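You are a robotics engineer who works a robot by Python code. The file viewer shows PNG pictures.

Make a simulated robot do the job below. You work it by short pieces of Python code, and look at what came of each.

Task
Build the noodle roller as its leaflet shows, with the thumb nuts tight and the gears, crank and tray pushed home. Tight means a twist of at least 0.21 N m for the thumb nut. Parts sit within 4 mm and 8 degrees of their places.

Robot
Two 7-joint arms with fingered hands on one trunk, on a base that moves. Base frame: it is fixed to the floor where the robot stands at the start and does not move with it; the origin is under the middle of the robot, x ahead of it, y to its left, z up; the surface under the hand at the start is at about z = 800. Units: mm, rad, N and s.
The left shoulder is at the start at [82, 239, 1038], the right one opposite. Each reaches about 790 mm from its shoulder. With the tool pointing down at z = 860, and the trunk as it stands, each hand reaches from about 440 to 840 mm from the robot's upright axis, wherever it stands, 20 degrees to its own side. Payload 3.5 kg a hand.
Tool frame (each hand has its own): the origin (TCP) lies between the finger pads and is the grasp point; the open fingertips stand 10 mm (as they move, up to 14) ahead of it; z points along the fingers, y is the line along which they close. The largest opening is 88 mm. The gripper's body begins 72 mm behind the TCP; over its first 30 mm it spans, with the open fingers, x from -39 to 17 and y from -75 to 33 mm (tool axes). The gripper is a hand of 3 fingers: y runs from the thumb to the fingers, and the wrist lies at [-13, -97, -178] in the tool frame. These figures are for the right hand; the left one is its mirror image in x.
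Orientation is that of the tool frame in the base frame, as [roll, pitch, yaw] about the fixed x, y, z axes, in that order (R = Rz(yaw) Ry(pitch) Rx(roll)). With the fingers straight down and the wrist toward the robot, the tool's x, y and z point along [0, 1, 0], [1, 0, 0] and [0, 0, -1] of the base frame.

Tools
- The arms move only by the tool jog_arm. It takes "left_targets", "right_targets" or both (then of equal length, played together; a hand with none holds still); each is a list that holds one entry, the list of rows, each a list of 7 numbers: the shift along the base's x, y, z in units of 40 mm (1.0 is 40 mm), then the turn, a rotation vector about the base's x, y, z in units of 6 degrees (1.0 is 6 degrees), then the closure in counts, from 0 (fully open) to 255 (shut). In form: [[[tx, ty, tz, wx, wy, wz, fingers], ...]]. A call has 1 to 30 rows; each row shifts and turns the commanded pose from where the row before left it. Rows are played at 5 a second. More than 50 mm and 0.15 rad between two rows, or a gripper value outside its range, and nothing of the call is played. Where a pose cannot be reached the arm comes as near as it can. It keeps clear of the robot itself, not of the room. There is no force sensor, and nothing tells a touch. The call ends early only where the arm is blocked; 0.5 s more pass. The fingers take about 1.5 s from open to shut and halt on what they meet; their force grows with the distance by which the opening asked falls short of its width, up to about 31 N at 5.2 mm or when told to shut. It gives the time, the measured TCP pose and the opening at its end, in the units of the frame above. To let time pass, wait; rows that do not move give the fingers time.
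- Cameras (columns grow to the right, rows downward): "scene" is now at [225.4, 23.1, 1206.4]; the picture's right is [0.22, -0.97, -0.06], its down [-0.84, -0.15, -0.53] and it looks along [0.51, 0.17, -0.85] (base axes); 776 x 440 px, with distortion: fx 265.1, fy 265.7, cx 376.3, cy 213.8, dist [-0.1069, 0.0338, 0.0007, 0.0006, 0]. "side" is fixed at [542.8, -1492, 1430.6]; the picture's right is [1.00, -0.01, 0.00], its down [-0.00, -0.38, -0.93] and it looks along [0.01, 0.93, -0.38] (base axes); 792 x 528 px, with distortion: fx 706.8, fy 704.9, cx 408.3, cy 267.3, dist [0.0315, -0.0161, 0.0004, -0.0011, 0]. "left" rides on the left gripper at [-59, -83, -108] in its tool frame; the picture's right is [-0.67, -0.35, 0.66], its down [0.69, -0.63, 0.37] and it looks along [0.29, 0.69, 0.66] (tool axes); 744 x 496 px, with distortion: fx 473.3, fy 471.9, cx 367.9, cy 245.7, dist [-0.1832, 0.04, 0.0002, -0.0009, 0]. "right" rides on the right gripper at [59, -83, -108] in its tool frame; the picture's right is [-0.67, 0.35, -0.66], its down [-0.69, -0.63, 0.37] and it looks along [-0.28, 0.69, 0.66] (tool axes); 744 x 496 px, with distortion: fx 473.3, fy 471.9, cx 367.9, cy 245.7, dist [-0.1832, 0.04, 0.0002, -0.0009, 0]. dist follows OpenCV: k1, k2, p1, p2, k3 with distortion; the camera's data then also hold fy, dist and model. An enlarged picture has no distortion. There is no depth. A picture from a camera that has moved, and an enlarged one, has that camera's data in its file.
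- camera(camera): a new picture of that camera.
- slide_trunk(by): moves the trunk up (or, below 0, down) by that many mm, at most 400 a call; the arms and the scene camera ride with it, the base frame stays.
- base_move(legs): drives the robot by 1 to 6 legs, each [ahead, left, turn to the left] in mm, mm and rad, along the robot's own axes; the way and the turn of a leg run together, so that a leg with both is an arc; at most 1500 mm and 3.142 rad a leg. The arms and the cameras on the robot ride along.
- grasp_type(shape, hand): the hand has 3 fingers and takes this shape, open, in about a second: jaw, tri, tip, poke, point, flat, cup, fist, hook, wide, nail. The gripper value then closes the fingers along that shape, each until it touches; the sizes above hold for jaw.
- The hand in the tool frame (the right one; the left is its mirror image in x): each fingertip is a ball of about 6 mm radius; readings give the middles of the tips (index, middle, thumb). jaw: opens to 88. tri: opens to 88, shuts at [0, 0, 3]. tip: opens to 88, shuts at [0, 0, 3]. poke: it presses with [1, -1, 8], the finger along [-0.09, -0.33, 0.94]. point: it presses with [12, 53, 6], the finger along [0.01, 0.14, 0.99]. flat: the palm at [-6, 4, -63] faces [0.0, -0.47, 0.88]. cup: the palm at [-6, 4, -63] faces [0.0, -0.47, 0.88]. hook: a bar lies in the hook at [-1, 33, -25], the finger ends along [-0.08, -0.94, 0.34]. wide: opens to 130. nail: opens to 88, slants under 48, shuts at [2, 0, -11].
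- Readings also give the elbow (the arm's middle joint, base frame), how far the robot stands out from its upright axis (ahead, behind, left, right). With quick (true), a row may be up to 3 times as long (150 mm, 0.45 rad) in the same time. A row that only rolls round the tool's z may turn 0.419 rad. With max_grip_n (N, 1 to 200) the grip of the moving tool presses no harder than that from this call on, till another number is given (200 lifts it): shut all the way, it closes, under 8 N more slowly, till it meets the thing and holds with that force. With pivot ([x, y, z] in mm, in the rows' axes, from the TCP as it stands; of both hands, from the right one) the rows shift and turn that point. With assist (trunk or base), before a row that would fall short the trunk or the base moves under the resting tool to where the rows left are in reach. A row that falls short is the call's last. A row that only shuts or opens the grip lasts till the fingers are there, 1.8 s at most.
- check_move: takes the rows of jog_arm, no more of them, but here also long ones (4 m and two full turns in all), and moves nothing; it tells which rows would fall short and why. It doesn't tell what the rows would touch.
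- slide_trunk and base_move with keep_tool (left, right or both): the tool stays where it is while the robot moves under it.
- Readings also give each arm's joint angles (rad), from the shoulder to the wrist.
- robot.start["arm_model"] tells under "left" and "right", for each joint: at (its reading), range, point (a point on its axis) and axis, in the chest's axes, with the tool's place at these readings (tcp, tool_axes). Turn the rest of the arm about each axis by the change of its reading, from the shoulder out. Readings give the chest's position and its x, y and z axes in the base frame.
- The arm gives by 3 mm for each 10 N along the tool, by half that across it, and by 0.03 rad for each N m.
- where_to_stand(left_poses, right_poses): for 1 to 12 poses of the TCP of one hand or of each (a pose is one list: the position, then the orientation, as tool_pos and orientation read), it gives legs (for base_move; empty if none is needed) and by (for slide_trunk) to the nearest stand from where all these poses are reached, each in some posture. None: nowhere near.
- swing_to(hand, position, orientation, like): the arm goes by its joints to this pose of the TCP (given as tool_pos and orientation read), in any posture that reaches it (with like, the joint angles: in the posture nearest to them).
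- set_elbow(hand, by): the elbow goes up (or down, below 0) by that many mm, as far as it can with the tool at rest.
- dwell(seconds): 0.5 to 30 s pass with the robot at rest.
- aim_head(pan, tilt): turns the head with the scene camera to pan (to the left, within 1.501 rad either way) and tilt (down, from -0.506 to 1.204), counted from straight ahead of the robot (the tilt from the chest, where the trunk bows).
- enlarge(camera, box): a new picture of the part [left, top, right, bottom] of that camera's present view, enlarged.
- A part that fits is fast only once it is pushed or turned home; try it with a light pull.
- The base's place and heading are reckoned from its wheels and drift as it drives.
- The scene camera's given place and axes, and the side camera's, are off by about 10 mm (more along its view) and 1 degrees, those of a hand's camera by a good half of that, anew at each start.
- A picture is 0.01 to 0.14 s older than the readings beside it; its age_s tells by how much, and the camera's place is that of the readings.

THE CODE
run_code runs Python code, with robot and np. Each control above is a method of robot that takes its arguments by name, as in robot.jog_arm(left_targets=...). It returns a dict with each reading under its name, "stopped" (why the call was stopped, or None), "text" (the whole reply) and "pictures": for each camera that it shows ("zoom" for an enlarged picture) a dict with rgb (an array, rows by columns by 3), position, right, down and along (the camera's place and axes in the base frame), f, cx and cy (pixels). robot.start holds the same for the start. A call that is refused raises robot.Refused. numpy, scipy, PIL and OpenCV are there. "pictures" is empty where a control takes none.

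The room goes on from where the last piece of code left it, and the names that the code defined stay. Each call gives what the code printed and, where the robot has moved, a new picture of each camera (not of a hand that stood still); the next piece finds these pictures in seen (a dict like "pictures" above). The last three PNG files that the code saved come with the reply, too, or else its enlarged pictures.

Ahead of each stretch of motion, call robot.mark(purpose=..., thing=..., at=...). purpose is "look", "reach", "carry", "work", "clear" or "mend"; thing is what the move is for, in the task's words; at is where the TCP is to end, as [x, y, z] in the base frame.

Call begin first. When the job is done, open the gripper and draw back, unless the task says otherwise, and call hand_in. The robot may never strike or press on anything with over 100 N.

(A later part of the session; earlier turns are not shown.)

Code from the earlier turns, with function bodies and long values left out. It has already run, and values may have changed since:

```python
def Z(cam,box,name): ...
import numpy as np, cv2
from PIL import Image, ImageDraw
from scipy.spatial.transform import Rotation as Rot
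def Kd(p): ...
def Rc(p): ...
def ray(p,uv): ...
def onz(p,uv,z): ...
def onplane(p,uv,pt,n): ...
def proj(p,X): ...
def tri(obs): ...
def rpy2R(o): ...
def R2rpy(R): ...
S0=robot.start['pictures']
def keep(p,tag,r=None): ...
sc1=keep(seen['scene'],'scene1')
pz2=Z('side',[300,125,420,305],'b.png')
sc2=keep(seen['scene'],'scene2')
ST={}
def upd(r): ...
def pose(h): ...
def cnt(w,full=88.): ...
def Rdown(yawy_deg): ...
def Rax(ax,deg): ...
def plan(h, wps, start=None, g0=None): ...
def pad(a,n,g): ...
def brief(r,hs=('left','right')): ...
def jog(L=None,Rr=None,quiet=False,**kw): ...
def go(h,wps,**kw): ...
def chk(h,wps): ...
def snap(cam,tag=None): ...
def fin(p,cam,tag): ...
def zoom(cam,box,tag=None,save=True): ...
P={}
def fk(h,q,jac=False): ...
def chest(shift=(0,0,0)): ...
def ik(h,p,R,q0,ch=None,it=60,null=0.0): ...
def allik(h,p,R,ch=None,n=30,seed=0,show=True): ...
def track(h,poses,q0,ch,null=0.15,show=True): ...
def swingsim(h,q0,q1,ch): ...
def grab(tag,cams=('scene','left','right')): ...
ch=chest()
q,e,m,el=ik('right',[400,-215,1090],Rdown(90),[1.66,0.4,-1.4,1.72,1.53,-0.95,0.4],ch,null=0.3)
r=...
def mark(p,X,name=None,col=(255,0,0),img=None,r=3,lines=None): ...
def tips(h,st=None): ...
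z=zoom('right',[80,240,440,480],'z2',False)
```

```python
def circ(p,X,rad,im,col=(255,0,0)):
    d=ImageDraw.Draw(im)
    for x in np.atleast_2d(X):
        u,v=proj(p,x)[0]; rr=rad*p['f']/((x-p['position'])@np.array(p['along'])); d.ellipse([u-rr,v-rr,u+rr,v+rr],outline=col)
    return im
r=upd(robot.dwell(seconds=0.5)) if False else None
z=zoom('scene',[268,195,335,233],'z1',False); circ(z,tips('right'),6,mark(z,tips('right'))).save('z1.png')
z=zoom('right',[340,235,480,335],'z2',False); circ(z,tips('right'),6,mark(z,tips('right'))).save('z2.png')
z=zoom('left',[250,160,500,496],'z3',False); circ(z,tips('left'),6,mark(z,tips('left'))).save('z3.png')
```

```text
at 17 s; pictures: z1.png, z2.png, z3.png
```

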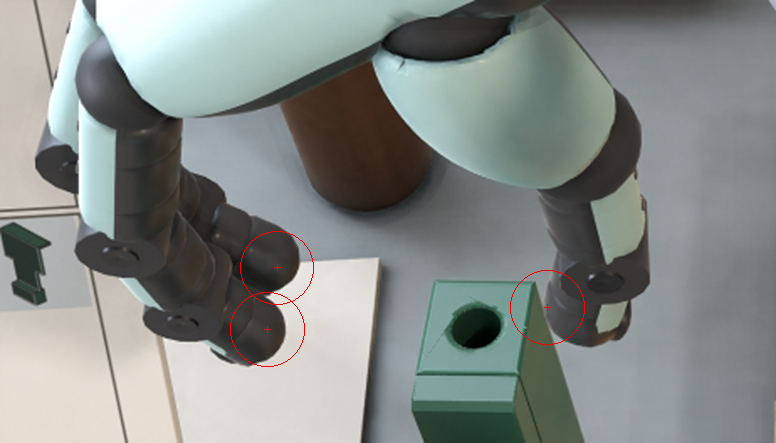

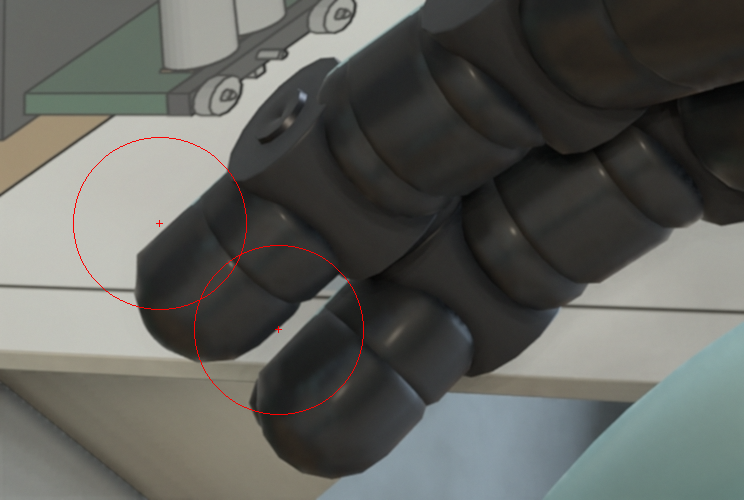

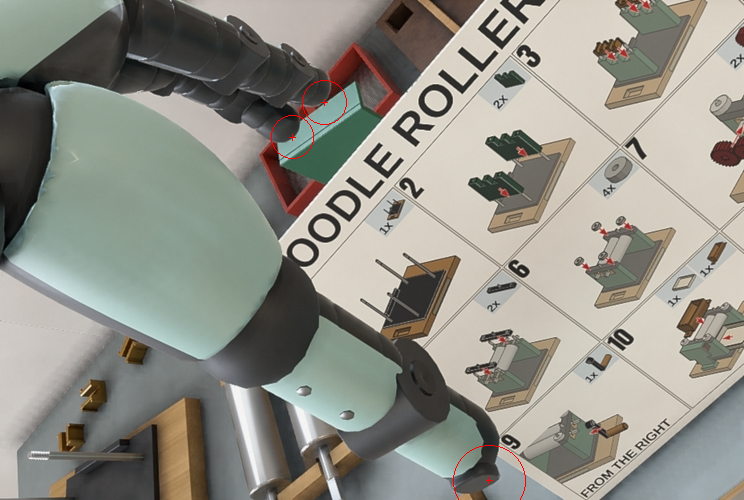

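```python
src4 = r'''
from scipy.optimize import least_squares
CAL={c:np.zeros(6) for c in('scene','side','left','right')}   # t (cam axes, mm), rotvec
def cal(p):
    if p.get('caled'): p=p['raw']
    q=dict(p); d=CAL[p['cam']]; R=Rc(p); R2=R@Rot.from_rotvec(d[3:]).as_matrix()
    q['position']=np.array(p['position'])+R@d[:3]; q['right'],q['down'],q['along']=R2.T; q['caled']=True; q['raw']=p
    return q
def rect(p,o,e1,e2,w,h,res):
    a,b=np.meshgrid(np.arange(0,w,res),np.arange(0,h,res))
    X=o+a[...,None]*e1+b[...,None]*e2
    c=(X.reshape(-1,3)-p['position'])@Rc(p); ok=(c[:,2]>10)&(np.hypot(c[:,0],c[:,1])<1.9*c[:,2])
    K,d=Kd(p); x=c[:,0]/c[:,2]; y=c[:,1]/c[:,2]; r2=x*x+y*y; k=1+d[0]*r2+d[1]*r2*r2
    u=K[0,0]*(x*k+2*d[2]*x*y+d[3]*(r2+2*x*x))+K[0,2]; v=K[1,1]*(y*k+d[2]*(r2+2*y*y)+2*d[3]*x*y)+K[1,2]
    u[~ok]=-10; v[~ok]=-10
    u=u.reshape(a.shape).astype(np.float32); v=v.reshape(a.shape).astype(np.float32)
    im=cv2.remap(p['rgb'],u,v,cv2.INTER_CUBIC); H_,W_=p['rgb'].shape[:2]
    return im,(u>2)&(v>2)&(u<W_-3)&(v<H_-3),u,v
def pmatch(ref,others,o,e1,e2,w,h,res,half=12,search=14,n=120,thr=0.8,blur=1.0):
    # returns tracks: list of [(pic,uv),...]
    g=lambda im: cv2.GaussianBlur(cv2.cvtColor(im,cv2.COLOR_RGB2GRAY).astype(np.float32),(0,0),blur)
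    im0,m0,u0,v0=rect(cal(ref),o,e1,e2,w,h,res); g0=g(im0); hp=int(half/res); sp=int(search/res)
    mm=cv2.erode(m0.astype(np.uint8),np.ones((2*hp+1,2*hp+1),np.uint8),borderValue=0)
    pts=cv2.goodFeaturesToTrack(g0,n,0.03,hp*0.9,mask=mm,blockSize=hp)
    if pts is None: return []
    pts=pts.reshape(-1,2).astype(int); T=[[(ref,(u0[y,x],v0[y,x]))] for x,y in pts]
    for p in others:
        im,m,u,v=rect(cal(p),o-search*(e1+e2),e1,e2,w+2*search+1,h+2*search+1,res); g1=g(im); cand=[]
        for i,(x,y) in enumerate(pts):
            t=g0[y-hp:y+hp+1,x-hp:x+hp+1]; s=g1[y-hp:y+hp+1+2*sp,x-hp:x+hp+1+2*sp]
            if t.shape!=(2*hp+1,2*hp+1) or s.shape!=(2*hp+1+2*sp,)*2: continue
            c=cv2.matchTemplate(s,t,cv2.TM_CCOEFF_NORMED); j,k=np.unravel_index(c.argmax(),c.shape)
            if c[j,k]<thr or j in(0,2*sp) or k in(0,2*sp): continue
            if not m[y+j-hp:y+j+hp+1,x+k-hp:x+k+hp+1].all(): continue
            dx=0.5*(c[j,k-1]-c[j,k+1])/(c[j,k-1]-2*c[j,k]+c[j,k+1]); dy=0.5*(c[j-1,k]-c[j+1,k])/(c[j-1,k]-2*c[j,k]+c[j+1,k])
            cand.append((i,x,y,x+k+dx,y+j+dy))
        k=0
        if len(cand)>=6:
            C=np.array(cand); Hm,inl=cv2.findHomography(C[:,1:3],C[:,3:5],cv2.RANSAC,0.6/res)
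            if Hm is not None:
                for (i,x,y,xx,yy),ok in zip(cand,inl.ravel()):
                    if ok:
                        uv=[float(cv2.getRectSubPix(a,(1,1),(float(xx),float(yy)))[0,0]) for a in(u,v)]; T[i].append((p,tuple(uv))); k+=1
        print('  match',ref['tag'],p['tag'],len(cand),k)
    return [t for t in T if len(t)>1]
F0={'scene':265.1,'side':706.8,'left':473.3,'right':473.3}
def BA(tracks,verbose=True,fixz=None):
    cams=['scene','side','left','right']; views={}; stands={}; O=[]
    for ti,t in enumerate(tracks):
        for ob in t:
            p,uv=ob[0],ob[1]; p=p.get('raw',p); sg=ob[2] if len(ob)>2 else 0.5
            key=(p['cam'],tuple(np.round(p['position'],1)),tuple(np.round(p['along'],4)))
            if key not in views:
                sk=p.get('stand',STAND(p)) if p['cam']!='side' else -1
                if sk!=-1: stands.setdefault(sk,len(stands))
                views[key]=(len(views),cams.index(p['cam']),stands.get(sk,-1),np.array(p['position'],float),Rc(p),p['tag'])
            K,d=Kd(p); n=cv2.undistortPointsIter(np.array([[uv]],float),K,d,None,None,(3,100,1e-9))[0,0]; v=np.array([n[0],n[1],1.])
            O.append((ti,views[key][0],*(v/np.linalg.norm(v)),max(sg/p['f'],0.15/F0[p['cam']])))
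    O=np.array(O); ti=O[:,0].astype(int); vi=O[:,1].astype(int); V=list(views.values()); nv=len(V); ns=len(stands); nt=len(tracks)
    P0=np.array([v[3] for v in V]); R0=np.array([v[4] for v in V]); ci=np.array([v[1] for v in V]); si=np.array([v[2] for v in V])
    sig=np.r_[np.concatenate([[7,7,12,.012,.012,.012]]*2+[[4,4,7,.007,.007,.007]]*2),np.concatenate([[0.01,0.01,1e-5] if k==0 else [12,12,.015] for k in range(ns)]),
              np.concatenate([[.01]*3+[1e-5]*3 if c==1 else [.5,.5,.5,.0015,.0015,.0015] for c in ci])]
    def model(x):
        x=x*sig; D=x[:24].reshape(4,6)[ci]+x[24+3*ns:].reshape(nv,6); B=np.vstack([x[24:24+3*ns].reshape(ns,3),np.zeros(3)])[si]
        Pp=P0+np.einsum('nij,nj->ni',R0,D[:,:3]); Rr=R0@Rot.from_rotvec(D[:,3:]).as_matrix()
        RB=Rot.from_rotvec(np.c_[np.zeros((nv,2)),B[:,2]]).as_matrix(); Pp=np.einsum('nij,nj->ni',RB,Pp)+np.c_[B[:,:2],np.zeros(nv)]; Rr=RB@Rr
        d=np.einsum('nij,nj->ni',Rr[vi],O[:,2:5]); o=Pp[vi]; M=np.eye(3)-d[:,:,None]*d[:,None,:]; w=1/O[:,5]**2
        for it in range(2):
            A=np.zeros((nt,3,3)); b=np.zeros((nt,3)); np.add.at(A,ti,M*w[:,None,None]); np.add.at(b,ti,np.einsum('nij,nj->ni',M,o)*w[:,None])
            X=np.linalg.solve(A+1e-12*np.eye(3),b[...,None])[...,0]; dist=np.linalg.norm(X[ti]-o,axis=1); w=1/(O[:,5]*dist)**2
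        return X,np.einsum('nij,nj->ni',M,X[ti]-o)*np.sqrt(w)[:,None]
    def f(x):
        X,r=model(x); n=np.linalg.norm(r,axis=1,keepdims=True); r=r*np.sqrt(np.log1p(n*n/4)*4/(n*n+1e-12))
        ex=[(X[i,2]-z)/s for i,(z,s) in (fixz or {}).items()]
        return np.r_[r.ravel(),x,ex]
    s=least_squares(f,np.zeros(len(sig)),max_nfev=30); x=s.x*sig; sd=np.sqrt(np.diag(np.linalg.inv(s.jac.T@s.jac)))*sig
    X,r=model(s.x); n=np.linalg.norm(r,axis=1)
    if verbose:
        for i,c in enumerate(cams): print(c,x[6*i:6*i+3].round(1),np.degrees(x[6*i+3:6*i+6]).round(2),'+-',sd[6*i:6*i+3].round(1),np.degrees(sd[6*i+3:6*i+6]).round(2))
        print('stands',list(stands),x[24:24+3*ns].reshape(ns,3).round(4).tolist())
        print('views',[(v[5],int((vi==v[0]).sum()),round(float(np.median(n[vi==v[0]])),1),round(float(np.linalg.norm(s.x[24+3*ns+6*v[0]:][:6])),1)) for v in V])
    return {c:x[6*i:6*i+6] for i,c in enumerate(cams)},X,n
STANDS=[0.0]
def STAND(p): return int(np.searchsorted(STANDS,p['t']+1e-6)-1)
'''
open('lib4.py','w').write(src4); exec(src4)
STANDS[:]=[0.0,7.0]
for c in S0:
    q=dict(S0[c]); q.update(cam=c,tag='s0_'+c,t=0.0); P['s0_'+c]=q
for q,n in((sc1,'sc1'),(sc2,'sc2')): q.update(cam='scene',tag=n,t=2.0); P[n]=q
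zoom('scene',[35,145,200,300],'a3_zl',False); zoom('scene',[160,145,325,300],'a3_zr',False); zoom('side',[480,215,700,528],'sd_mill',False)
LA,LB,LC=np.array([307,266,800.]),np.array([344,-153,800.]),np.array([461,277.8,1061.3])
e1=(LB-LA)/np.linalg.norm(LB-LA); e2=LA-LC; e2-=e1*(e2@e1); hh=np.linalg.norm(e2); e2/=hh; o=LA-e2*hh
LEAF=(o,e1,e2,420,hh)
ims=[rect(cal(P[k]),*LEAF,1.0)[0] for k in('s0_scene','a1_left','a2_right','a3_right','a1_scene','s0_right')]
Image.fromarray(np.vstack([np.hstack(ims[:3]),np.hstack(ims[3:])])).save('z1.png')
```

```text
at 17 s; pictures: z1.png
```

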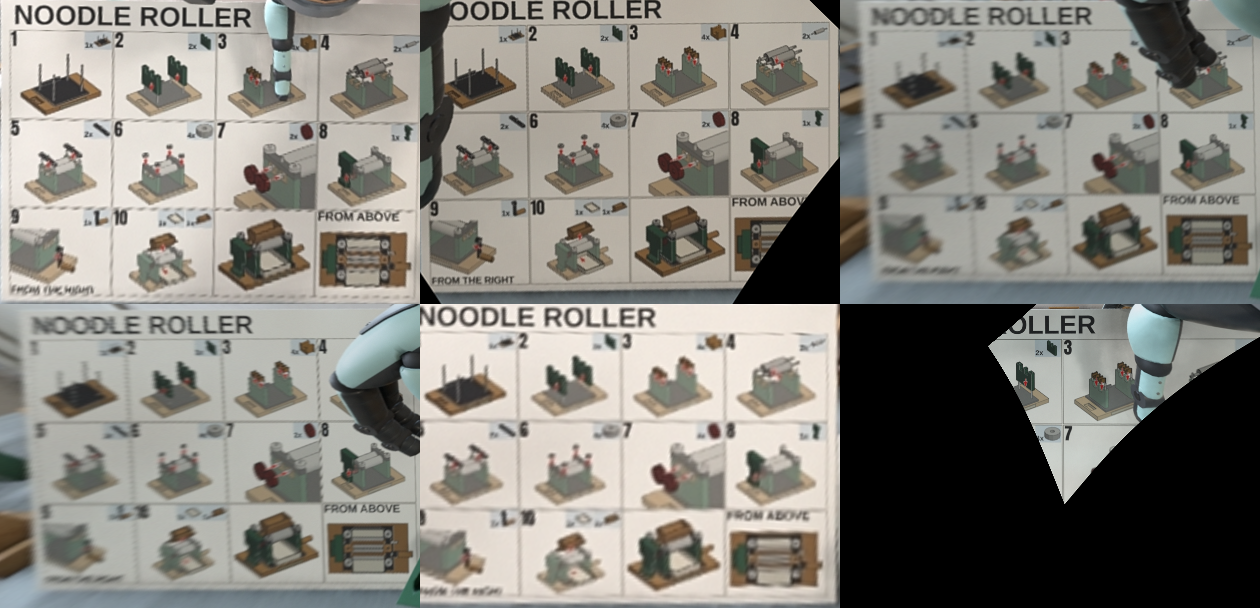

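```python
MA=onz(P['a1_scene'],(387,176),800); MB=onz(P['a1_scene'],(519,171),800); MC,_=tri([(P['a1_scene'],(387,67)),(P['a1_side'],(582,220))]); print(MA,MB,MC,_)
e1=(MB-MA)/np.linalg.norm(MB-MA); e2=MA-MC; e2-=e1*(e2@e1); hh=np.linalg.norm(e2); e2/=hh; MILL=(MA-e2*hh,e1,e2,np.linalg.norm(MB-MA),hh)
TR=[]
TR+=pmatch(P['a1_left'],[P[k] for k in('s0_scene','sc1','sc2','a2_right','a3_right','a3_zl','a3_zr','s0_right')],*LEAF,1.0,half=14,search=40,thr=0.7,blur=1.5,n=90)
TR+=pmatch(P['z4'],[P[k] for k in('a1_right','sd_mill','sc2','s0_scene')],*MILL,1.0,half=14,search=30,thr=0.7,blur=1.5,n=60)
C_,X,n=BA(TR)
```

```text
[ 696.563 -369.285  800.   ] [ 727.949 -796.384  800.   ] [ 846.969 -364.088 1059.847] [3.1, 3.1]
  match a1_left s0_scene 88 83
  match a1_left sc1 31 29
  match a1_left sc2 38 36
  match a1_left a2_right 86 70
  match a1_left a3_right 85 68
  match a1_left a3_zl 78 75
  match a1_left a3_zr 70 70
  match a1_left s0_right 10 7
  match z4 a1_right 23 18
  match z4 sd_mill 58 58
  match z4 sc2 42 39
  match z4 s0_scene 15 15
scene [-7.4 -4.2  0.7] [-0.53  0.75 -0.33] +- [0.6 1.5 1.2] [0.08 0.1  0.09]
side [ 0.8 -2.4  0.2] [-0.09 -0.13 -0.2 ] +- [4.5 3.9 4.6] [0.15 0.21 0.29]
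left [ 4.2  4.5 -2.7] [-0.17  0.19  0.56] +- [1.5 1.6 1.5] [0.15 0.15 0.12]
right [ -2.8  -6.1 -11.2] [ 0.47 -0.23  0.43] +- [1.5 1.  1.3] [0.11 0.1  0.11]
stands [1, 0] [[-0.0, -0.0, -0.0], [-1.5815, 2.7945, 0.0033]]
views [('a1_left', 86, 0.2, 0.4), ('s0_scene', 98, 0.2, 0.5), ('sc1', 29, 0.2, 0.4), ('a2_right', 70, 0.3, 0.9), ('a3_right', 68, 0.3, 0.9), ('a3_zl', 145, 0.2, 0.7), ('s0_right', 7, 0.2, 0.8), ('sc2', 75, 0.2, 0.7), ('z4', 58, 0.1, 0.9), ('a1_right', 18, 0.2, 0.7), ('sd_mill', 58, 0.1, 0.0)]
at 17 s; pictures: none, as the robot has not moved
```

```python
CAL.update(C_)
def box(x0,x1,y0,y1,z0,z1):
    c=[(x,y,z) for x in(x0,x1) for y in(y0,y1) for z in(z0,z1)]
    return [(np.array(a,float),np.array(b,float)) for i,a in enumerate(c) for b in c[i+1:] if sum(u!=v for u,v in zip(a,b))==1]
def ring(c,r,ax=2,n=16):
    e=np.eye(3); a,b=e[(ax+1)%3],e[(ax+2)%3]; Q=[np.array(c)+r*(np.cos(t)*a+np.sin(t)*b) for t in np.linspace(0,2*np.pi,n+1)]
    return list(zip(Q[:-1],Q[1:]))
def xf(L,p,R): return [(R@a+p,R@b+p) for a,b in L]
zoom('right',[80,240,440,480],'a3_rz',False); zoom('scene',[280,205,340,300],'a3_sz',False); zoom('side',[290,255,375,320],'sd_fr',False)
def crop(p,box,s):
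    x0,y0,x1,y1=box; q=dict(p); q['rgb']=cv2.resize(p['rgb'][y0:y1,x0:x1],None,fx=s,fy=s,interpolation=cv2.INTER_CUBIC)
    q['f']=p['f']*s; q['fy']=p.get('fy',p['f'])*s; q['cx']=(p['cx']-x0+0.5)*s-0.5; q['cy']=(p['cy']-y0+0.5)*s-0.5; return q
P['a2_c']=crop(P['a2_right'],(0,290,310,490),2.5)
for k in('a2_c','a3_sz','sd_fr'): Image.fromarray(P[k]['rgb']).save(k+'.png')
```

```text
at 17 s; pictures: a2_c.png, a3_sz.png, sd_fr.png
```

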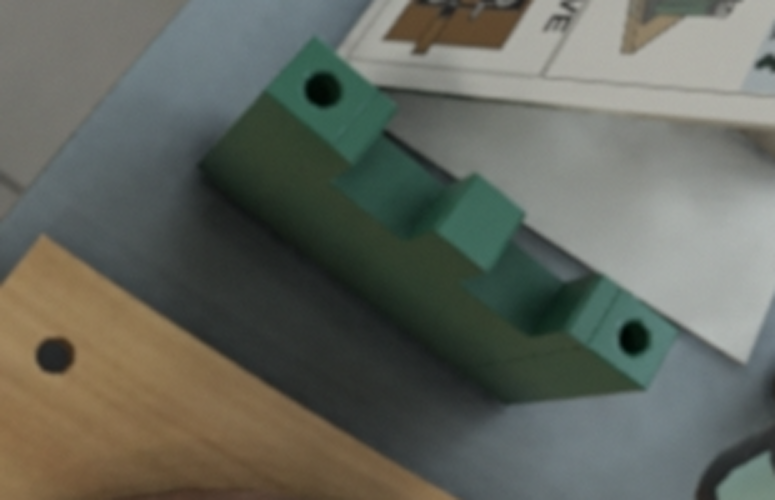

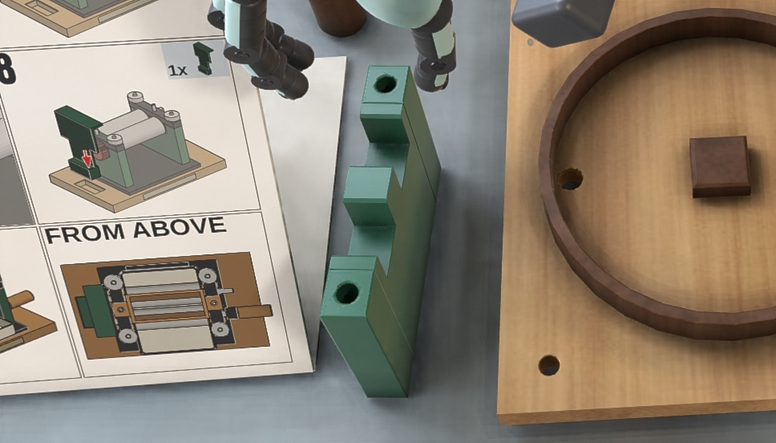

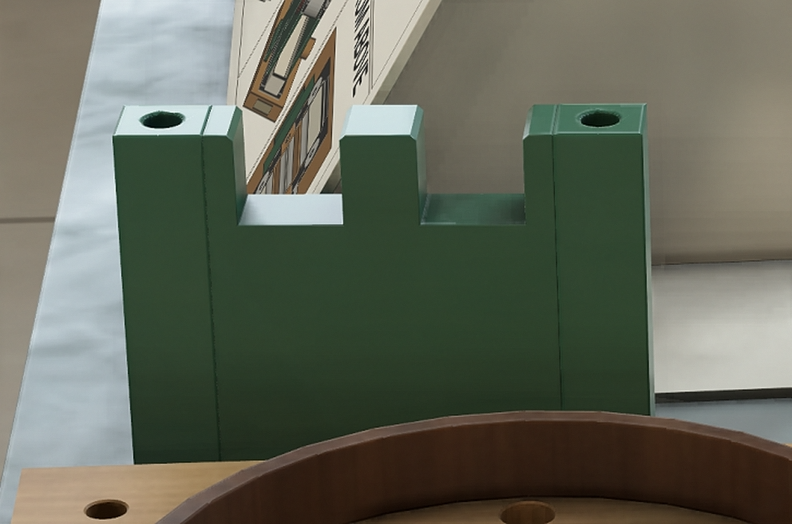

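```python
def T(*a): return [(P[a[i]],a[i+1],1.2) for i in range(0,len(a),2)]
M1={'nhole':T('a2_c',(322,89),'a3_sz',(346,292),'sd_fr',(163,119.5),'a3_rz',(228,96)),
'fhole':T('a2_c',(634,338),'a3_sz',(385,83.5),'sd_fr',(599,119)),
'n_top_r':T('a2_c',(266,92),'a3_sz',(365,317),'sd_fr',(113,135),'a3_rz',(165,98)),
'n_top_l':T('a2_c',(315,36),'a3_sz',(320,317),'sd_fr',(123,105),'a3_rz',(220,40)),
'f_top_r':T('a2_c',(646,389),'a3_sz',(409,65.5),'sd_fr',(643,134)),
'f_top_l':T('a2_c',(677,333),'a3_sz',(367,66),'sd_fr',(647,103)),
'n_bot_r':T('a2_c',(199,166),'a3_sz',(408,397),'a3_rz',(62,197)),
'f_bot_r':T('a2_c',(505,403),'a3_sz',(441,170),'a3_rz',(375,432)),
'slot1a':T('sd_fr',(237,225),'a3_rz',(229,199)),'slot1b':T('sd_fr',(343,225),'a3_rz',(305,259)),
'slot2a':T('sd_fr',(421,225),'a3_rz',(360,302)),'slot2b':T('sd_fr',(526,224),'a3_rz',(430,358)),
'platehole':T('a2_c',(55,355),'a3_sz',(549,365),'sd_fr',(106,509)),
'leafbase':T('a2_c',(745,363),'a3_sz',(346,57))}
TR2=TR+list(M1.values())
C_,X,n=BA(TR2)
for k,x in zip(M1,X[len(TR):]): print(k,x.round(1))
print(n[-sum(len(t) for t in M1.values()):].round(1))
```

```text
scene [-7.4 -4.1  0.7] [-0.53  0.76 -0.33] +- [0.5 1.5 1.2] [0.08 0.09 0.09]
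side [ 2.3 -2.5  1.3] [-0.05 -0.24 -0.09] +- [3.6 3.4 3.8] [0.11 0.15 0.14]
left [ 4.3  4.3 -2.6] [-0.15  0.21  0.57] +- [1.4 1.5 1.5] [0.15 0.14 0.12]
right [ -2.8  -6.  -11.5] [ 0.44 -0.22  0.43] +- [1.4 0.9 1.3] [0.11 0.1  0.11]
stands [1, 0] [[-0.0, -0.0, -0.0], [-1.3068, 2.5102, 0.003]]
views [('a1_left', 86, 0.2, 0.4), ('s0_scene', 98, 0.2, 0.5), ('sc1', 29, 0.2, 0.4), ('a2_right', 80, 0.3, 1.1), ('a3_right', 77, 0.3, 1.0), ('a3_zl', 155, 0.2, 0.7), ('s0_right', 7, 0.2, 0.9), ('sc2', 75, 0.2, 0.6), ('z4', 58, 0.1, 0.8), ('a1_right', 18, 0.2, 0.8), ('sd_mill', 69, 0.1, 0.0)]
nhole [ 343.5 -187.3  896.6]
fhole [ 452.1 -187.4  896.7]
n_top_r [ 333.1 -197.5  896.7]
n_top_l [ 332.7 -177.6  896.6]
f_top_r [ 463.2 -197.1  896.4]
f_top_l [ 463.1 -177.9  896.7]
n_bot_r [ 333.1 -197.   796.2]
f_bot_r [ 463.  -196.8  794.2]
slot1a [ 362.3 -196.8  872.3]
slot1b [ 388.3 -196.5  872. ]
slot2a [ 407.7 -196.4  872. ]
slot2b [ 433.8 -196.7  872.3]
platehole [ 337.3 -269.9  830.1]
leafbase [ 536.1 -132.1  798.1]
[1.  0.9 1.2 0.8 0.5 0.5 0.7 0.1 0.8 0.5 0.9 0.4 0.8 0.1 0.3 0.5 0.4 0.4 1.4 1.9 0.9 1.4 1.1 0.8 0.9 0.6 0.8 0.6 0.7 0.1 0.1 0.2 0.3 0.5 0.6 0.6 0.2 0.4 0.2
 0.3]
at 17 s; pictures: none, as the robot has not moved
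```

```python
CAL.update(C_)
zs=cal(zoom('scene',[268,195,335,233],'a3_hand',False)); p,R=pose('right')
def tl(X,h='right'): p,R=pose(h); return (np.array(X)-p)@R
for nme,uv,x in [('idx DIP hub',(183,325),10),('idx PIP hub',(122,253),11),('idx PIP outer',(76,240),6),('idx MCP outer',(77,70),6),('mid PIP hub',(68,166),-4),('mid PIP outer',(36,160),-9),('idx inner',(285,330),4),('mid inner',(299,260),-9),('thumb inner',(547,305),1),('thumb outer',(650,260),1),('thumb outer2',(641,140),1)]:
    print(nme,tl(onplane(zs,uv,p+R[:,0]*x,R[:,0])).round(1))
zr=cal(zoom('right',[340,170,600,345],'z2',False)); circ(zr,tips('right'),6,mark(zr,tips('right'))).save('z2.png')
print('leaf',tri([(cal(P['a3_sz']),(314,372)),(cal(P['a3_rz']),(240,60))]))
print('leaf top',tri([(cal(P['a1_scene']),(270,154)),(cal(dict(pz2,cam='side')),(448,166))]))
```

```text
idx DIP hub [10.  32.3 -5.3]
idx PIP hub [ 11.   35.5 -26.6]
idx PIP outer [  6.   44.7 -22.9]
idx MCP outer [  6.   31.9 -65. ]
mid PIP hub [ -4.   46.5 -28.6]
mid PIP outer [ -9.   54.2 -23.4]
idx inner [ 4.  19.8  5. ]
mid inner [-9.  19.6  3.8]
thumb inner [  1.  -22.8   2. ]
thumb outer [  1.  -41.3 -10.9]
thumb outer2 [  1.  -44.6 -42.4]
leaf (array([ 336.34 , -154.057,  835.889]), [8.7, 8.7])
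leaf top (array([ 492.831, -140.981, 1063.4  ]), [0.6, 0.6])
at 17 s; pictures: z2.png
```

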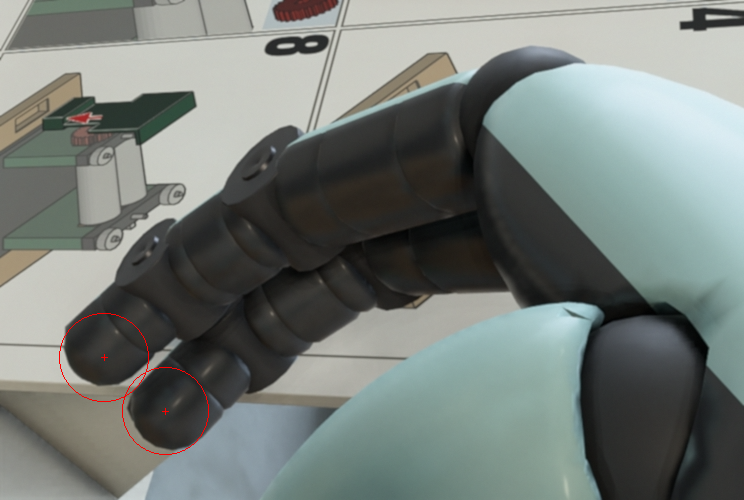

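```python
RF=Rax([1,0,0],5.4)@Rdown(90)
go('right',[dict(p=[396,-209,906],R=RF,g=cnt(70),v=16)])
print(ST['right_fingertips'],tips('right'))
FR=[(np.array(a),np.array(b)) for a,b in box(-65,65,-10,10,0,101)+box(-35.75,-9.75,-10,10,76.6,101)+box(9.75,35.75,-10,10,76.6,101)]+ring([54.3,0,101],4.7)+ring([-54.3,0,101],4.7)
grab('a4',('right',))
z=cal(zoom('scene',[262,190,350,270],'z1',False)); circ(z,tips('right'),6,mark(z,tips('right'),lines=xf(FR,np.array([398,-187.4,795.6]),np.eye(3)))).save('z1.png')
z=cal(P['a4_right']); circ(z,tips('right'),6,mark(z,tips('right'),lines=xf(FR,np.array([398,-187.4,795.6]),np.eye(3)))).save('z2.png')
```

```text
right p [ 396.9 -208.   904.4] y [0.007 0.996 0.093] z [-0.004  0.093 -0.996] w 72.4 q [ 1.14  0.34 -1.13  1.59  1.54 -1.08  0.05] elb [ 325. -598. 1066.]
t 18.3 base [1.2, -342.2, 0.007] chest [-0.8, -340.5, 1198.6]
[[4.6, 40.6, 3.9], [-8.8, 41.6, 3.0], [-0.1, -41.7, 3.1]] [[ 392.569 -167.184  904.334]
 [ 405.979 -166.361  905.257]
 [ 396.693 -249.227  897.416]]
at 18 s; pictures: scene, right, side, z1.png, z2.png
```

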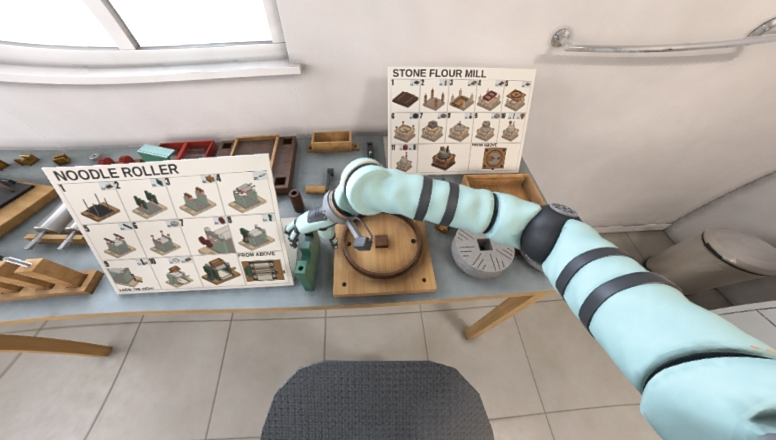

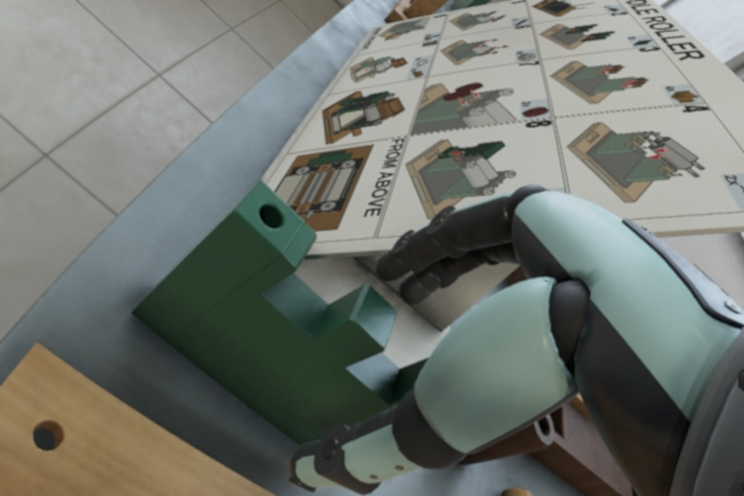

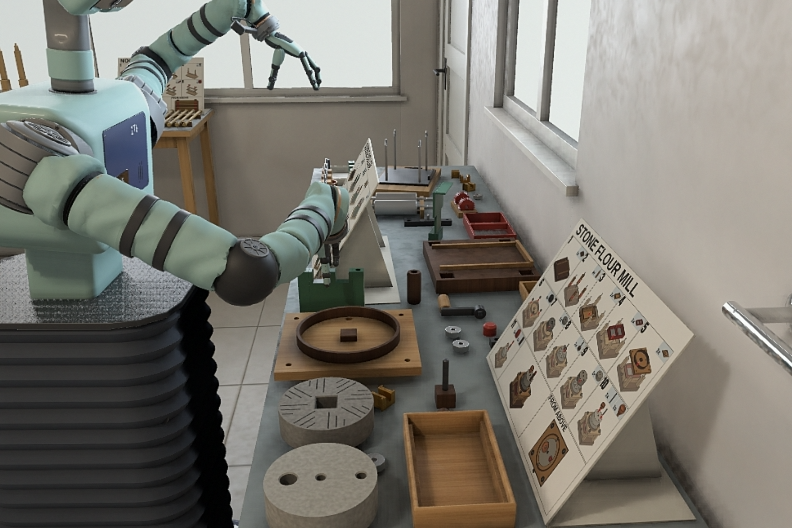

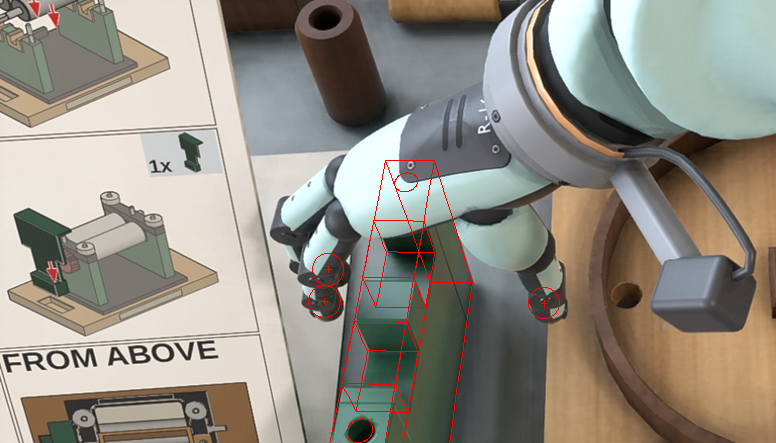

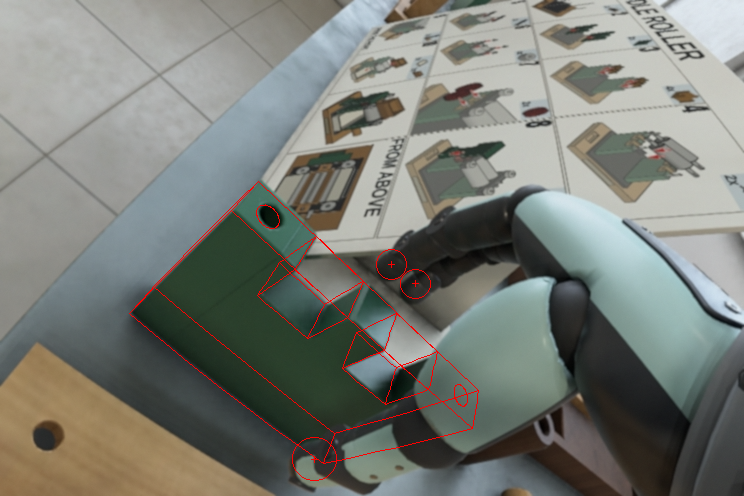

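```python
src5 = r'''
CMD={}
def sync(h=None):
    for k in ([h] if h else ['left','right']): CMD[k]=pose(k)
def adv(h,rows):
    p,R=CMD[h]
    for r in rows: p=p+np.array(r[:3])*40; R=Rot.from_rotvec(np.radians(np.array(r[3:6])*6)).as_matrix()@R
    CMD[h]=(p,R)
def go2(L=None,Rr=None,**kw):
    l=plan('left',L,CMD['left']) if L else None; rr=plan('right',Rr,CMD['right']) if Rr else None
    r=jog(L=l,Rr=rr,**kw)
    for h,x in(('left',l),('right',rr)):
        if x:
            adv(h,x); p,R=pose(h); e=p-CMD[h][0]; er=np.degrees(Rot.from_matrix(R@CMD[h][1].T).as_rotvec())
            if not kw.get('quiet'): print('  ',h,'meas-cmd',e.round(1),er.round(2))
            if r.get('stopped'): sync(h)
    return r
def go(h,wps,**kw): return go2(L=wps,**kw) if h=='left' else go2(Rr=wps,**kw)
def swing(h,p,R,like=None):
    a=dict(hand=h,position=[float(x) for x in p],orientation=[float(x) for x in R2rpy(R)])
    if like is not None: a['like']=[float(x) for x in like]
    r=upd(robot.swing_to(**a)); brief(r,[h]); CMD[h]=(np.array(p,float),R.copy())
    if r.get('stopped'): sync(h)
    return r
def drive(legs,**kw):
    r=upd(robot.base_move(legs=[[float(x) for x in l] for l in legs],**kw)); STANDS.append(ST['time_s']-0.01); sync(); brief(r); return r
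def trunk(by,**kw):
    r=upd(robot.slide_trunk(by=float(by),**kw)); sync(); brief(r); print(ST['trunk travel left (down, up)'],ST['chest axes'][0]); return r
def head(pan,tilt): return upd(robot.aim_head(pan=float(pan),tilt=float(tilt)))
'''
open('lib5.py','w').write(src5); exec(src5)
sync(); CMD['right']=(np.array([396.5,-207.4,905.0]),RF)
go('right',[dict(p=[396,-209.5,872],v=14)])
robot.mark(purpose='reach',thing='side frame on the right',at=[396,-194.5,872])
go('right',[dict(p=[396,-194.5,872],g=cnt(20),n=7),dict(g=255,n=2,gnow=True)])
print(ST['right_fingertips'])
z=cal(zoom('scene',[262,190,350,300],'z1'))
```

```text
right p [ 396.4 -210.9  871.4] y [0.007 0.996 0.093] z [-0.006  0.093 -0.996] w 72.5 q [ 1.08  0.32 -1.15  1.53  1.5  -1.03 -0.02] elb [ 316. -596. 1051.]
t 19.4 base [1.2, -342.2, 0.007] chest [-1.0, -340.2, 1198.6]
   right meas-cmd [ 0.4 -1.4 -0.6] [-0.04  0.4  -0.38]
right p [ 396.1 -194.4  872.2] y [0.005 0.996 0.093] z [-0.005  0.093 -0.996] w 21.3 q [ 1.1   0.27 -1.15  1.49  1.5  -1.03 -0.02] elb [ 316. -581. 1050.]
t 21.7 base [1.2, -342.2, 0.007] chest [-1.2, -340.1, 1198.7]
   right meas-cmd [0.1 0.1 0.2] [-0.04  0.29 -0.26]
[[4.4, 19.1, 3.4], [-10.1, 19.2, 3.9], [2.1, -6.3, -0.2]]
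at 22 s; pictures: scene, right, side, z1.png
```

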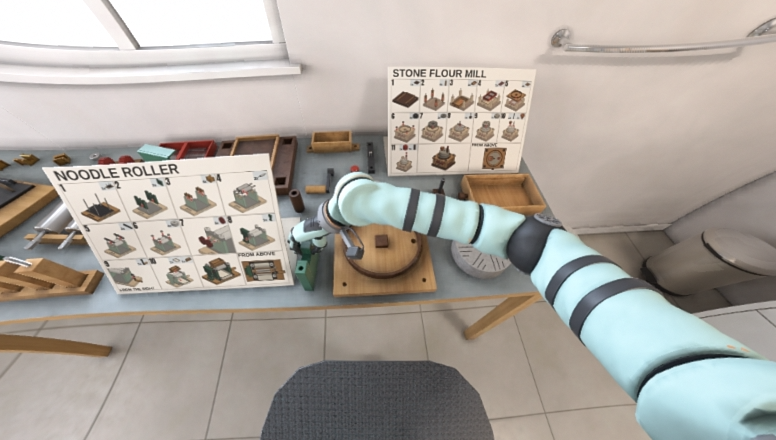

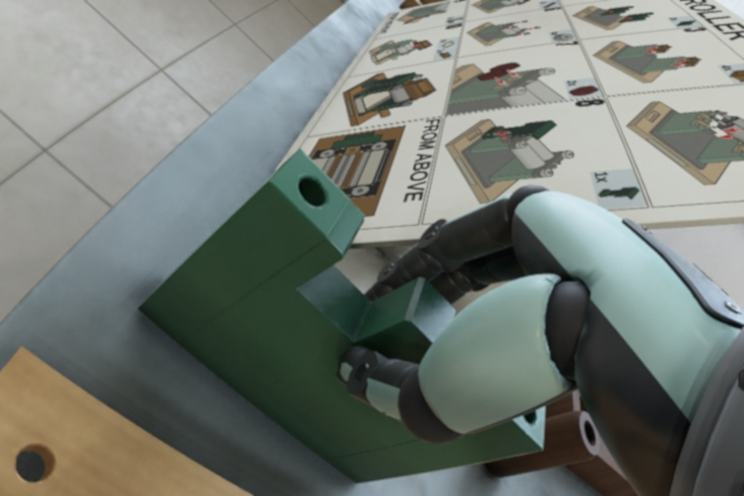

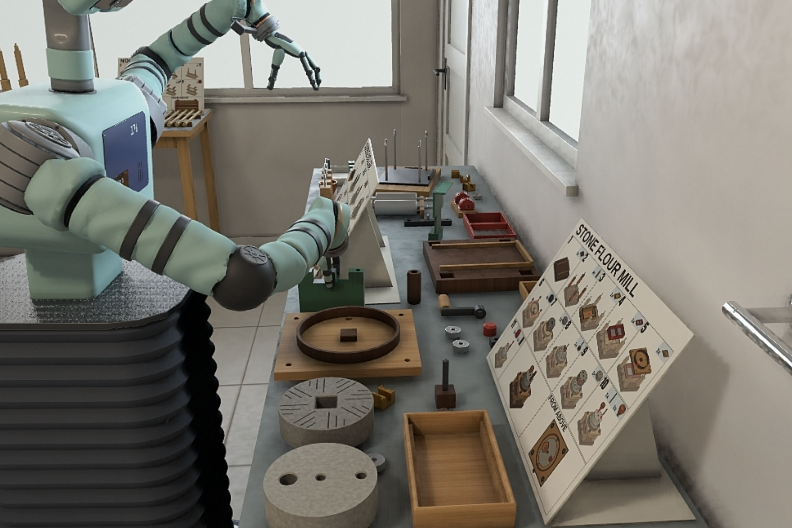

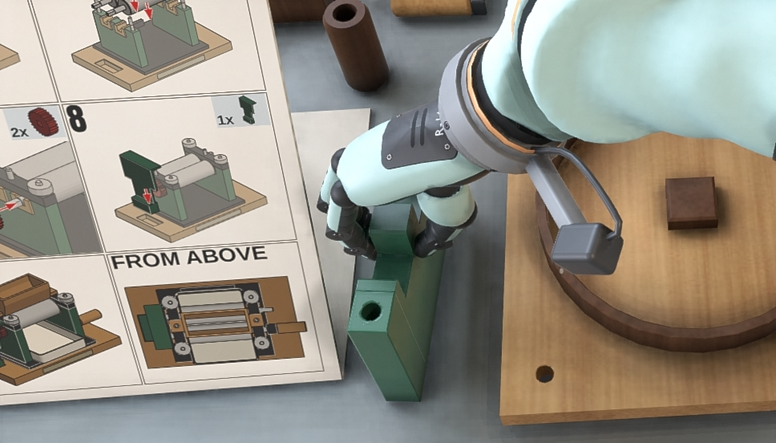

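```python
grab('a5',('right',))
wp=[dict(d=[0,-1,15],v=8),dict(d=[0,-8,85],v=28),dict(p=[400,-330,1120],R=Rdown(90),v=40),dict(p=[420,-730,1170],R=Rdown(75),v=45)]
r=chk('right',wp)
robot.mark(purpose='carry',thing='side frame',at=[420,-730,1170])
go('right',wp[:2]); print(ST['right_fingertips']); grab('a6',('right',))
```

```text
right 8 rows: every row is in reach
right fingertips at the last pose, as now bent (base frame): [[420.0, -711.0, 1167.0], [435.0, -715.0, 1166.0], [416.0, -737.0, 1170.0]]
right p [ 397.6 -203.1  972.7] y [0.006 0.995 0.095] z [-0.003  0.095 -0.995] w 18.9 q [ 1.27  0.37 -1.08  1.65  1.65 -1.16  0.17] elb [ 344. -597. 1108.]
t 23.4 base [1.1, -342.2, 0.007] chest [-0.8, -340.4, 1197.8]
   right meas-cmd [1.6 0.4 0.7] [ 0.08  0.23 -0.32]
[[4.9, 20.1, 2.5], [-10.5, 16.7, 4.2], [3.9, -6.6, -0.2]]
at 23 s; pictures: scene, right, side
```

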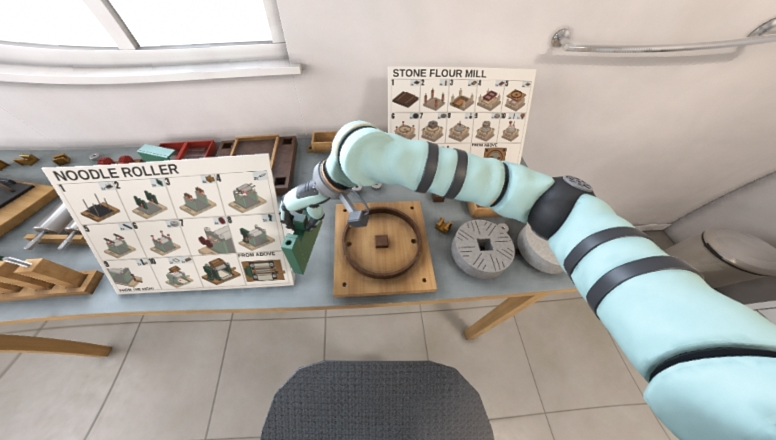

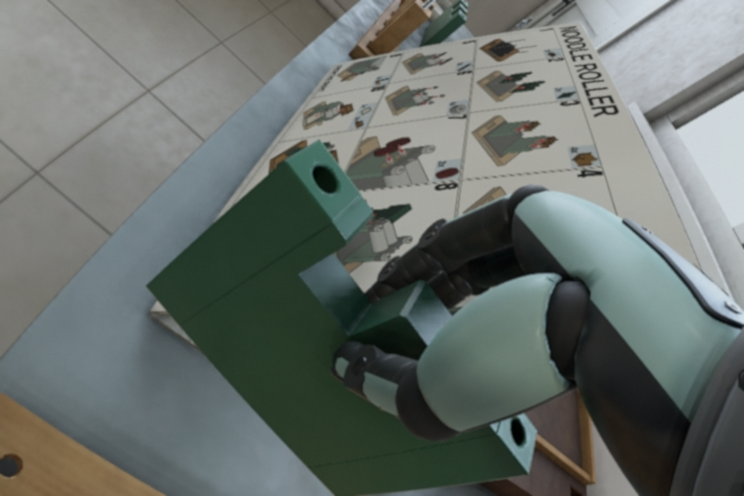

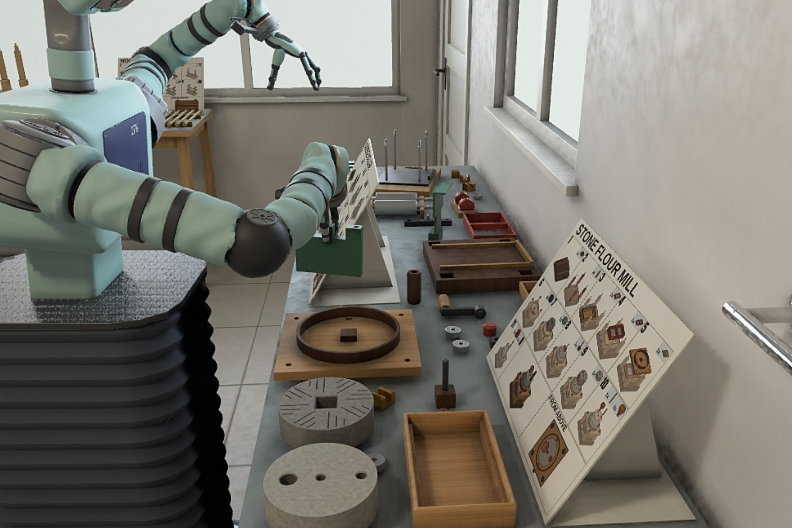

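```python
src6 = r'''
class Model:
    def __init__(s,boxes=(),edges=(),cyls=(),extra=()):
        s.boxes=[np.array(b,float) for b in boxes]; s.cyls=list(cyls)  # cyl: (axis, centre2, r, a0, a1)
        s.edges=[(np.array(a,float),np.array(b,float)) for a,b in edges]
    def vis(s,X,o):
        d=o-X; ok=np.ones(len(X),bool)
        for b in s.boxes:
            lo=b[0::2]+0.25; hi=b[1::2]-0.25
            with np.errstate(all='ignore'):
                t0=(lo-X)/d; t1=(hi-X)/d
            tn=np.minimum(t0,t1).max(1); tf=np.maximum(t0,t1).min(1); ok&=~((tn<tf)&(tf>0)&(tn<1))
        for ax,c,r,a0,a1 in s.cyls:
            i=[(ax+1)%3,(ax+2)%3]; q=X[:,i]-np.array(c)[i]; e=d[:,i]; A=(e*e).sum(1); B=(q*e).sum(1); Cc=(q*q).sum(1)-(r-0.3)**2; D=B*B-A*Cc
            with np.errstate(all='ignore'):
                sq=np.sqrt(np.maximum(D,0)); u0=(a0+.25-X[:,ax])/d[:,ax]; u1=(a1-.25-X[:,ax])/d[:,ax]
                tn=np.maximum((-B-sq)/A,np.minimum(u0,u1)); tf=np.minimum((-B+sq)/A,np.maximum(u0,u1))
            ok&=~((D>0)&(tn<tf)&(tf>0)&(tn<1))
        return ok
    def samples(s,o,step=2.0):
        E=list(s.edges)
        for ax,c,r,a0,a1 in s.cyls:
            e=np.eye(3)[ax]; c=np.array(c,float); v=o-c; v-=e*(v@e); L=np.linalg.norm(v)
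            if L>r*1.05:
                v/=L; n=np.cross(e,v); cs=r/L
                for sg in(1,-1):
                    q=c+r*(cs*v+sg*np.sqrt(1-cs*cs)*n); q=q-e*(q@e); E.append((q+e*a0,q+e*a1))
        X=[];D=[]
        for a,b in E:
            L=np.linalg.norm(b-a); n=max(1,int(L/step)); t=(np.arange(n)+.5)/n; X.append(a+t[:,None]*(b-a)); D.append(np.tile((b-a)/L,(n,1)))
        X=np.vstack(X);D=np.vstack(D); v=s.vis(X,o); return X[v],D[v]
def infront(p,X): 
    c=(X-p['position'])@Rc(p); return (c[:,2]>5)&(np.hypot(c[:,0],c[:,1])<1.9*c[:,2])
def draw(p,items,name=None,im=None,step=None):
    p=cal(p); im=im or Image.fromarray(p['rgb']).copy(); d=ImageDraw.Draw(im); cols=[(255,0,0),(0,255,255),(255,255,0),(255,0,255),(0,255,0)]
    for k,(m,(t,R)) in enumerate(items):
        mmpx=np.linalg.norm(t-p['position'])/p['f']
        X,_=m.samples((p['position']-t)@R,step or max(0.3,4*mmpx)); X=X@R.T+t; X=X[infront(p,X)]
        if len(X):
            for u,v in proj(p,X): d.point([(u,v),(u+1,v)],fill=cols[k%5])
    if name: im.save(name+'.png')
    return im
def upose(T,x,piv=None):
    t,R=T; return t+x[:3],Rot.from_rotvec(x[3:]).as_matrix()@R
def fitpts(T,obs,free=(0,1,2,3,4,5),prior=None,show=True):
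    # obs: (pic, uv, Xmodel)
    free=list(free); obs=[(cal(p),np.array(uv,float),np.array(X,float)) for p,uv,X in obs]
    def f(y):
        x=np.zeros(6); x[free]=y; t,R=upose(T,x); r=[(proj(p,R@X+t)[0]-uv)*np.linalg.norm(R@X+t-p['position'])/p['f'] for p,uv,X in obs]
        return np.r_[np.ravel(r),[] if prior is None else 0.3*y/np.array(prior)[free]]
    s=least_squares(f,np.zeros(len(free)),x_scale=np.array([1,1,1,.01,.01,.01])[free]); x=np.zeros(6); x[free]=s.x
    if show: print('  pt residual mm',np.linalg.norm(s.fun[:2*len(obs)].reshape(-1,2),axis=1).round(1))
    return upose(T,x)
def fitedge(m,T,pics,free=(0,1,2,3,4,5),ws=(2.0,1.2,0.8),masks=None,show=True,occ=(),gmin=2.0):
    free=list(free); pics=[cal(p) for p in pics]; G=[cv2.GaussianBlur(p['rgb'].astype(np.float32),(0,0),1.0) for p in pics]
    for w in ws:
        t,R=T; OB=[]
        for k,(p,g) in enumerate(zip(pics,G)):
            mmpx=np.linalg.norm(t-p['position'])/p['f']; X,D=m.samples((p['position']-t)@R,max(0.7,5*mmpx)); W=X@R.T+t; ok=infront(p,W)
            for om,(ot,oR) in occ: ok&=om.vis((W-ot)@oR,(p['position']-ot)@oR)
            X,D,W=X[ok],D[ok],W[ok]
            if len(X)==0: continue
            uv=proj(p,W); tg=proj(p,W+0.2*D@R.T)-uv; tg/=np.linalg.norm(tg,axis=1,keepdims=True)+1e-9; nr=np.c_[-tg[:,1],tg[:,0]]
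            sc_=np.linalg.norm(W-p['position'],axis=1)/p['f']; wp=max(2.5,w/mmpx); s=np.arange(-np.ceil(wp)-1,np.ceil(wp)+1.01,0.5); pr=0
            for o in(-2,0,2):
                Q=(uv+o*tg)[:,None]+s[None,:,None]*nr[:,None]; pr=pr+cv2.remap(g,Q[...,0].astype(np.float32),Q[...,1].astype(np.float32),cv2.INTER_LINEAR)/3
            gr=np.linalg.norm(pr[:,2:]-pr[:,:-2],axis=2); ss=s[1:-1]; j=(gr*np.exp(-0.5*(ss/wp)**2)).argmax(1); i=np.arange(len(j))
            for _ in range(4):
                j=np.clip(j,1,len(ss)-2); j=np.where(gr[i,j+1]>gr[i,j],j+1,np.where(gr[i,j-1]>gr[i,j],j-1,j))
            H_,W_=g.shape[:2]; ok=(j>0)&(j<len(ss)-1)&(gr[i,j]>gmin)&(uv[:,0]>wp+3)&(uv[:,1]>wp+3)&(uv[:,0]<W_-wp-3)&(uv[:,1]<H_-wp-3); j=np.clip(j,1,len(ss)-2)
            if masks and masks[k] is not None: ok&=~masks[k][np.clip(uv[:,1].astype(int),0,H_-1),np.clip(uv[:,0].astype(int),0,W_-1)]
            off=ss[j]+0.25*(gr[i,j-1]-gr[i,j+1])/np.minimum(gr[i,j-1]-2*gr[i,j]+gr[i,j+1],-1e-6)
            if ok.sum(): OB.append((p,X[ok],(uv+off[:,None]*nr)[ok],nr[ok],sc_[ok],max(0.15,0.6*mmpx)))
        def f(y):
            x=np.zeros(6); x[free]=y; t,R=upose(T,x)
            return np.concatenate([((proj(p,X@R.T+t)-u)*n).sum(1)*c/sg for p,X,u,n,c,sg in OB]+[y/np.array([5,5,5,.08,.08,.08])[free]])
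        s=least_squares(f,np.zeros(len(free)),loss='cauchy',f_scale=max(1,w*1.2),x_scale=np.array([1,1,1,.01,.01,.01])[free],max_nfev=25); x=np.zeros(6); x[free]=s.x; T=upose(T,x)
    if show:
        k=0; out=[]
        for p,X,u,n,c,sg in OB: r=np.abs(s.fun[k:k+len(X)]); k+=len(X); out.append('%s n%d in%.2f'%(p['tag'],len(X),(r<1.5).mean()))
        print('  edges:',out)
    return T
def inv(T): return -T[1].T@T[0],T[1].T
def mul(A,B): return A[0]+A[1]@B[0],A[1]@B[1]
def pT(T,n=''): print(n,T[0].round(1),'rpy deg',np.degrees(R2rpy(T[1])).round(1))
def Tz(p,yaw): return np.array(p,float),Rax([0,0,1],yaw)
def poly(pts,close=True):
    pts=[np.array(p,float) for p in pts]; return list(zip(pts,pts[1:]+pts[:1]))[:None if close else -1]
def prism(prof,ax,a0,a1):
    # profile given in the two other axes in rising order
    o=[i for i in range(3) if i!=ax]
    def pt(u,a): x=np.zeros(3); x[o]=u; x[ax]=a; return x
    return poly([pt(u,a0) for u in prof])+poly([pt(u,a1) for u in prof])+[(pt(u,a0),pt(u,a1)) for u in prof]
prof=[(-65,0),(65,0),(65,101),(37.25,101),(35.75,99.5),(35.75,76.6),(9.75,76.6),(9.75,99.5),(8.25,101),(-8.25,101),(-9.75,99.5),(-9.75,76.6),(-35.75,76.6),(-35.75,99.5),(-37.25,101),(-65,101)]
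MFR=Model([(-65,65,-10,10,0,76.6),(-65,-35.75,-10,10,0,100),(35.75,65,-10,10,0,100),(-9.75,9.75,-10,10,0,100)],prism(prof,1,-10,10)+ring([54.3,0,101],5.2)+ring([-54.3,0,101],5.2))
'''
open('lib6.py','w').write(src6); exec(src6)
a=P['a6_right']
T0=fitpts(Tz([398,-195,896],0),[(a,(326,179),(-54.3,0,101)),(a,(518,431),(54.3,0,101)),(a,(147,286),(-65,-10,0)),(a,(291,160),(-65,-10,101)),(a,(321,140),(-65,10,101)),(a,(528,473),(65,-10,101))]); pT(T0)
zs=zoom('scene',[262,180,350,300],'a6_s',False); zd=zoom('side',[280,215,380,285],'a6_d',False)
T1=fitedge(MFR,T0,[a]); pT(T1,'right only'); T2=fitedge(MFR,T1,[a,zs,zd]); pT(T2,'all')
draw(a,[(MFR,T2)],'z1'); draw(zs,[(MFR,T2)],'z2'); draw(zd,[(MFR,T2)],'z3')
pT(mul(inv(pose('right')),T1),'in hand')
```

```text
pt residual mm [0.6 0.1 0.1 0.8 0.4 0.1]
 [ 396.3 -196.1  895.6] rpy deg [  0.2   2.1 -10.2]
  edges: ['a6_right n326 in0.86']
right only [ 395.5 -196.2  896.5] rpy deg [ 1.1  2.2 -9.7]
  edges: ['a6_right n315 in0.48', 'a6_s n326 in0.62', 'a6_d n571 in0.56']
all [ 396.2 -195.7  895.3] rpy deg [ 1.2  1.9 -9.8]
in hand [ 1.8 -0.4 76.5] rpy deg [ 175.8   -1.1 -170.5]
at 23 s; pictures: z1.png, z2.png, z3.png
```

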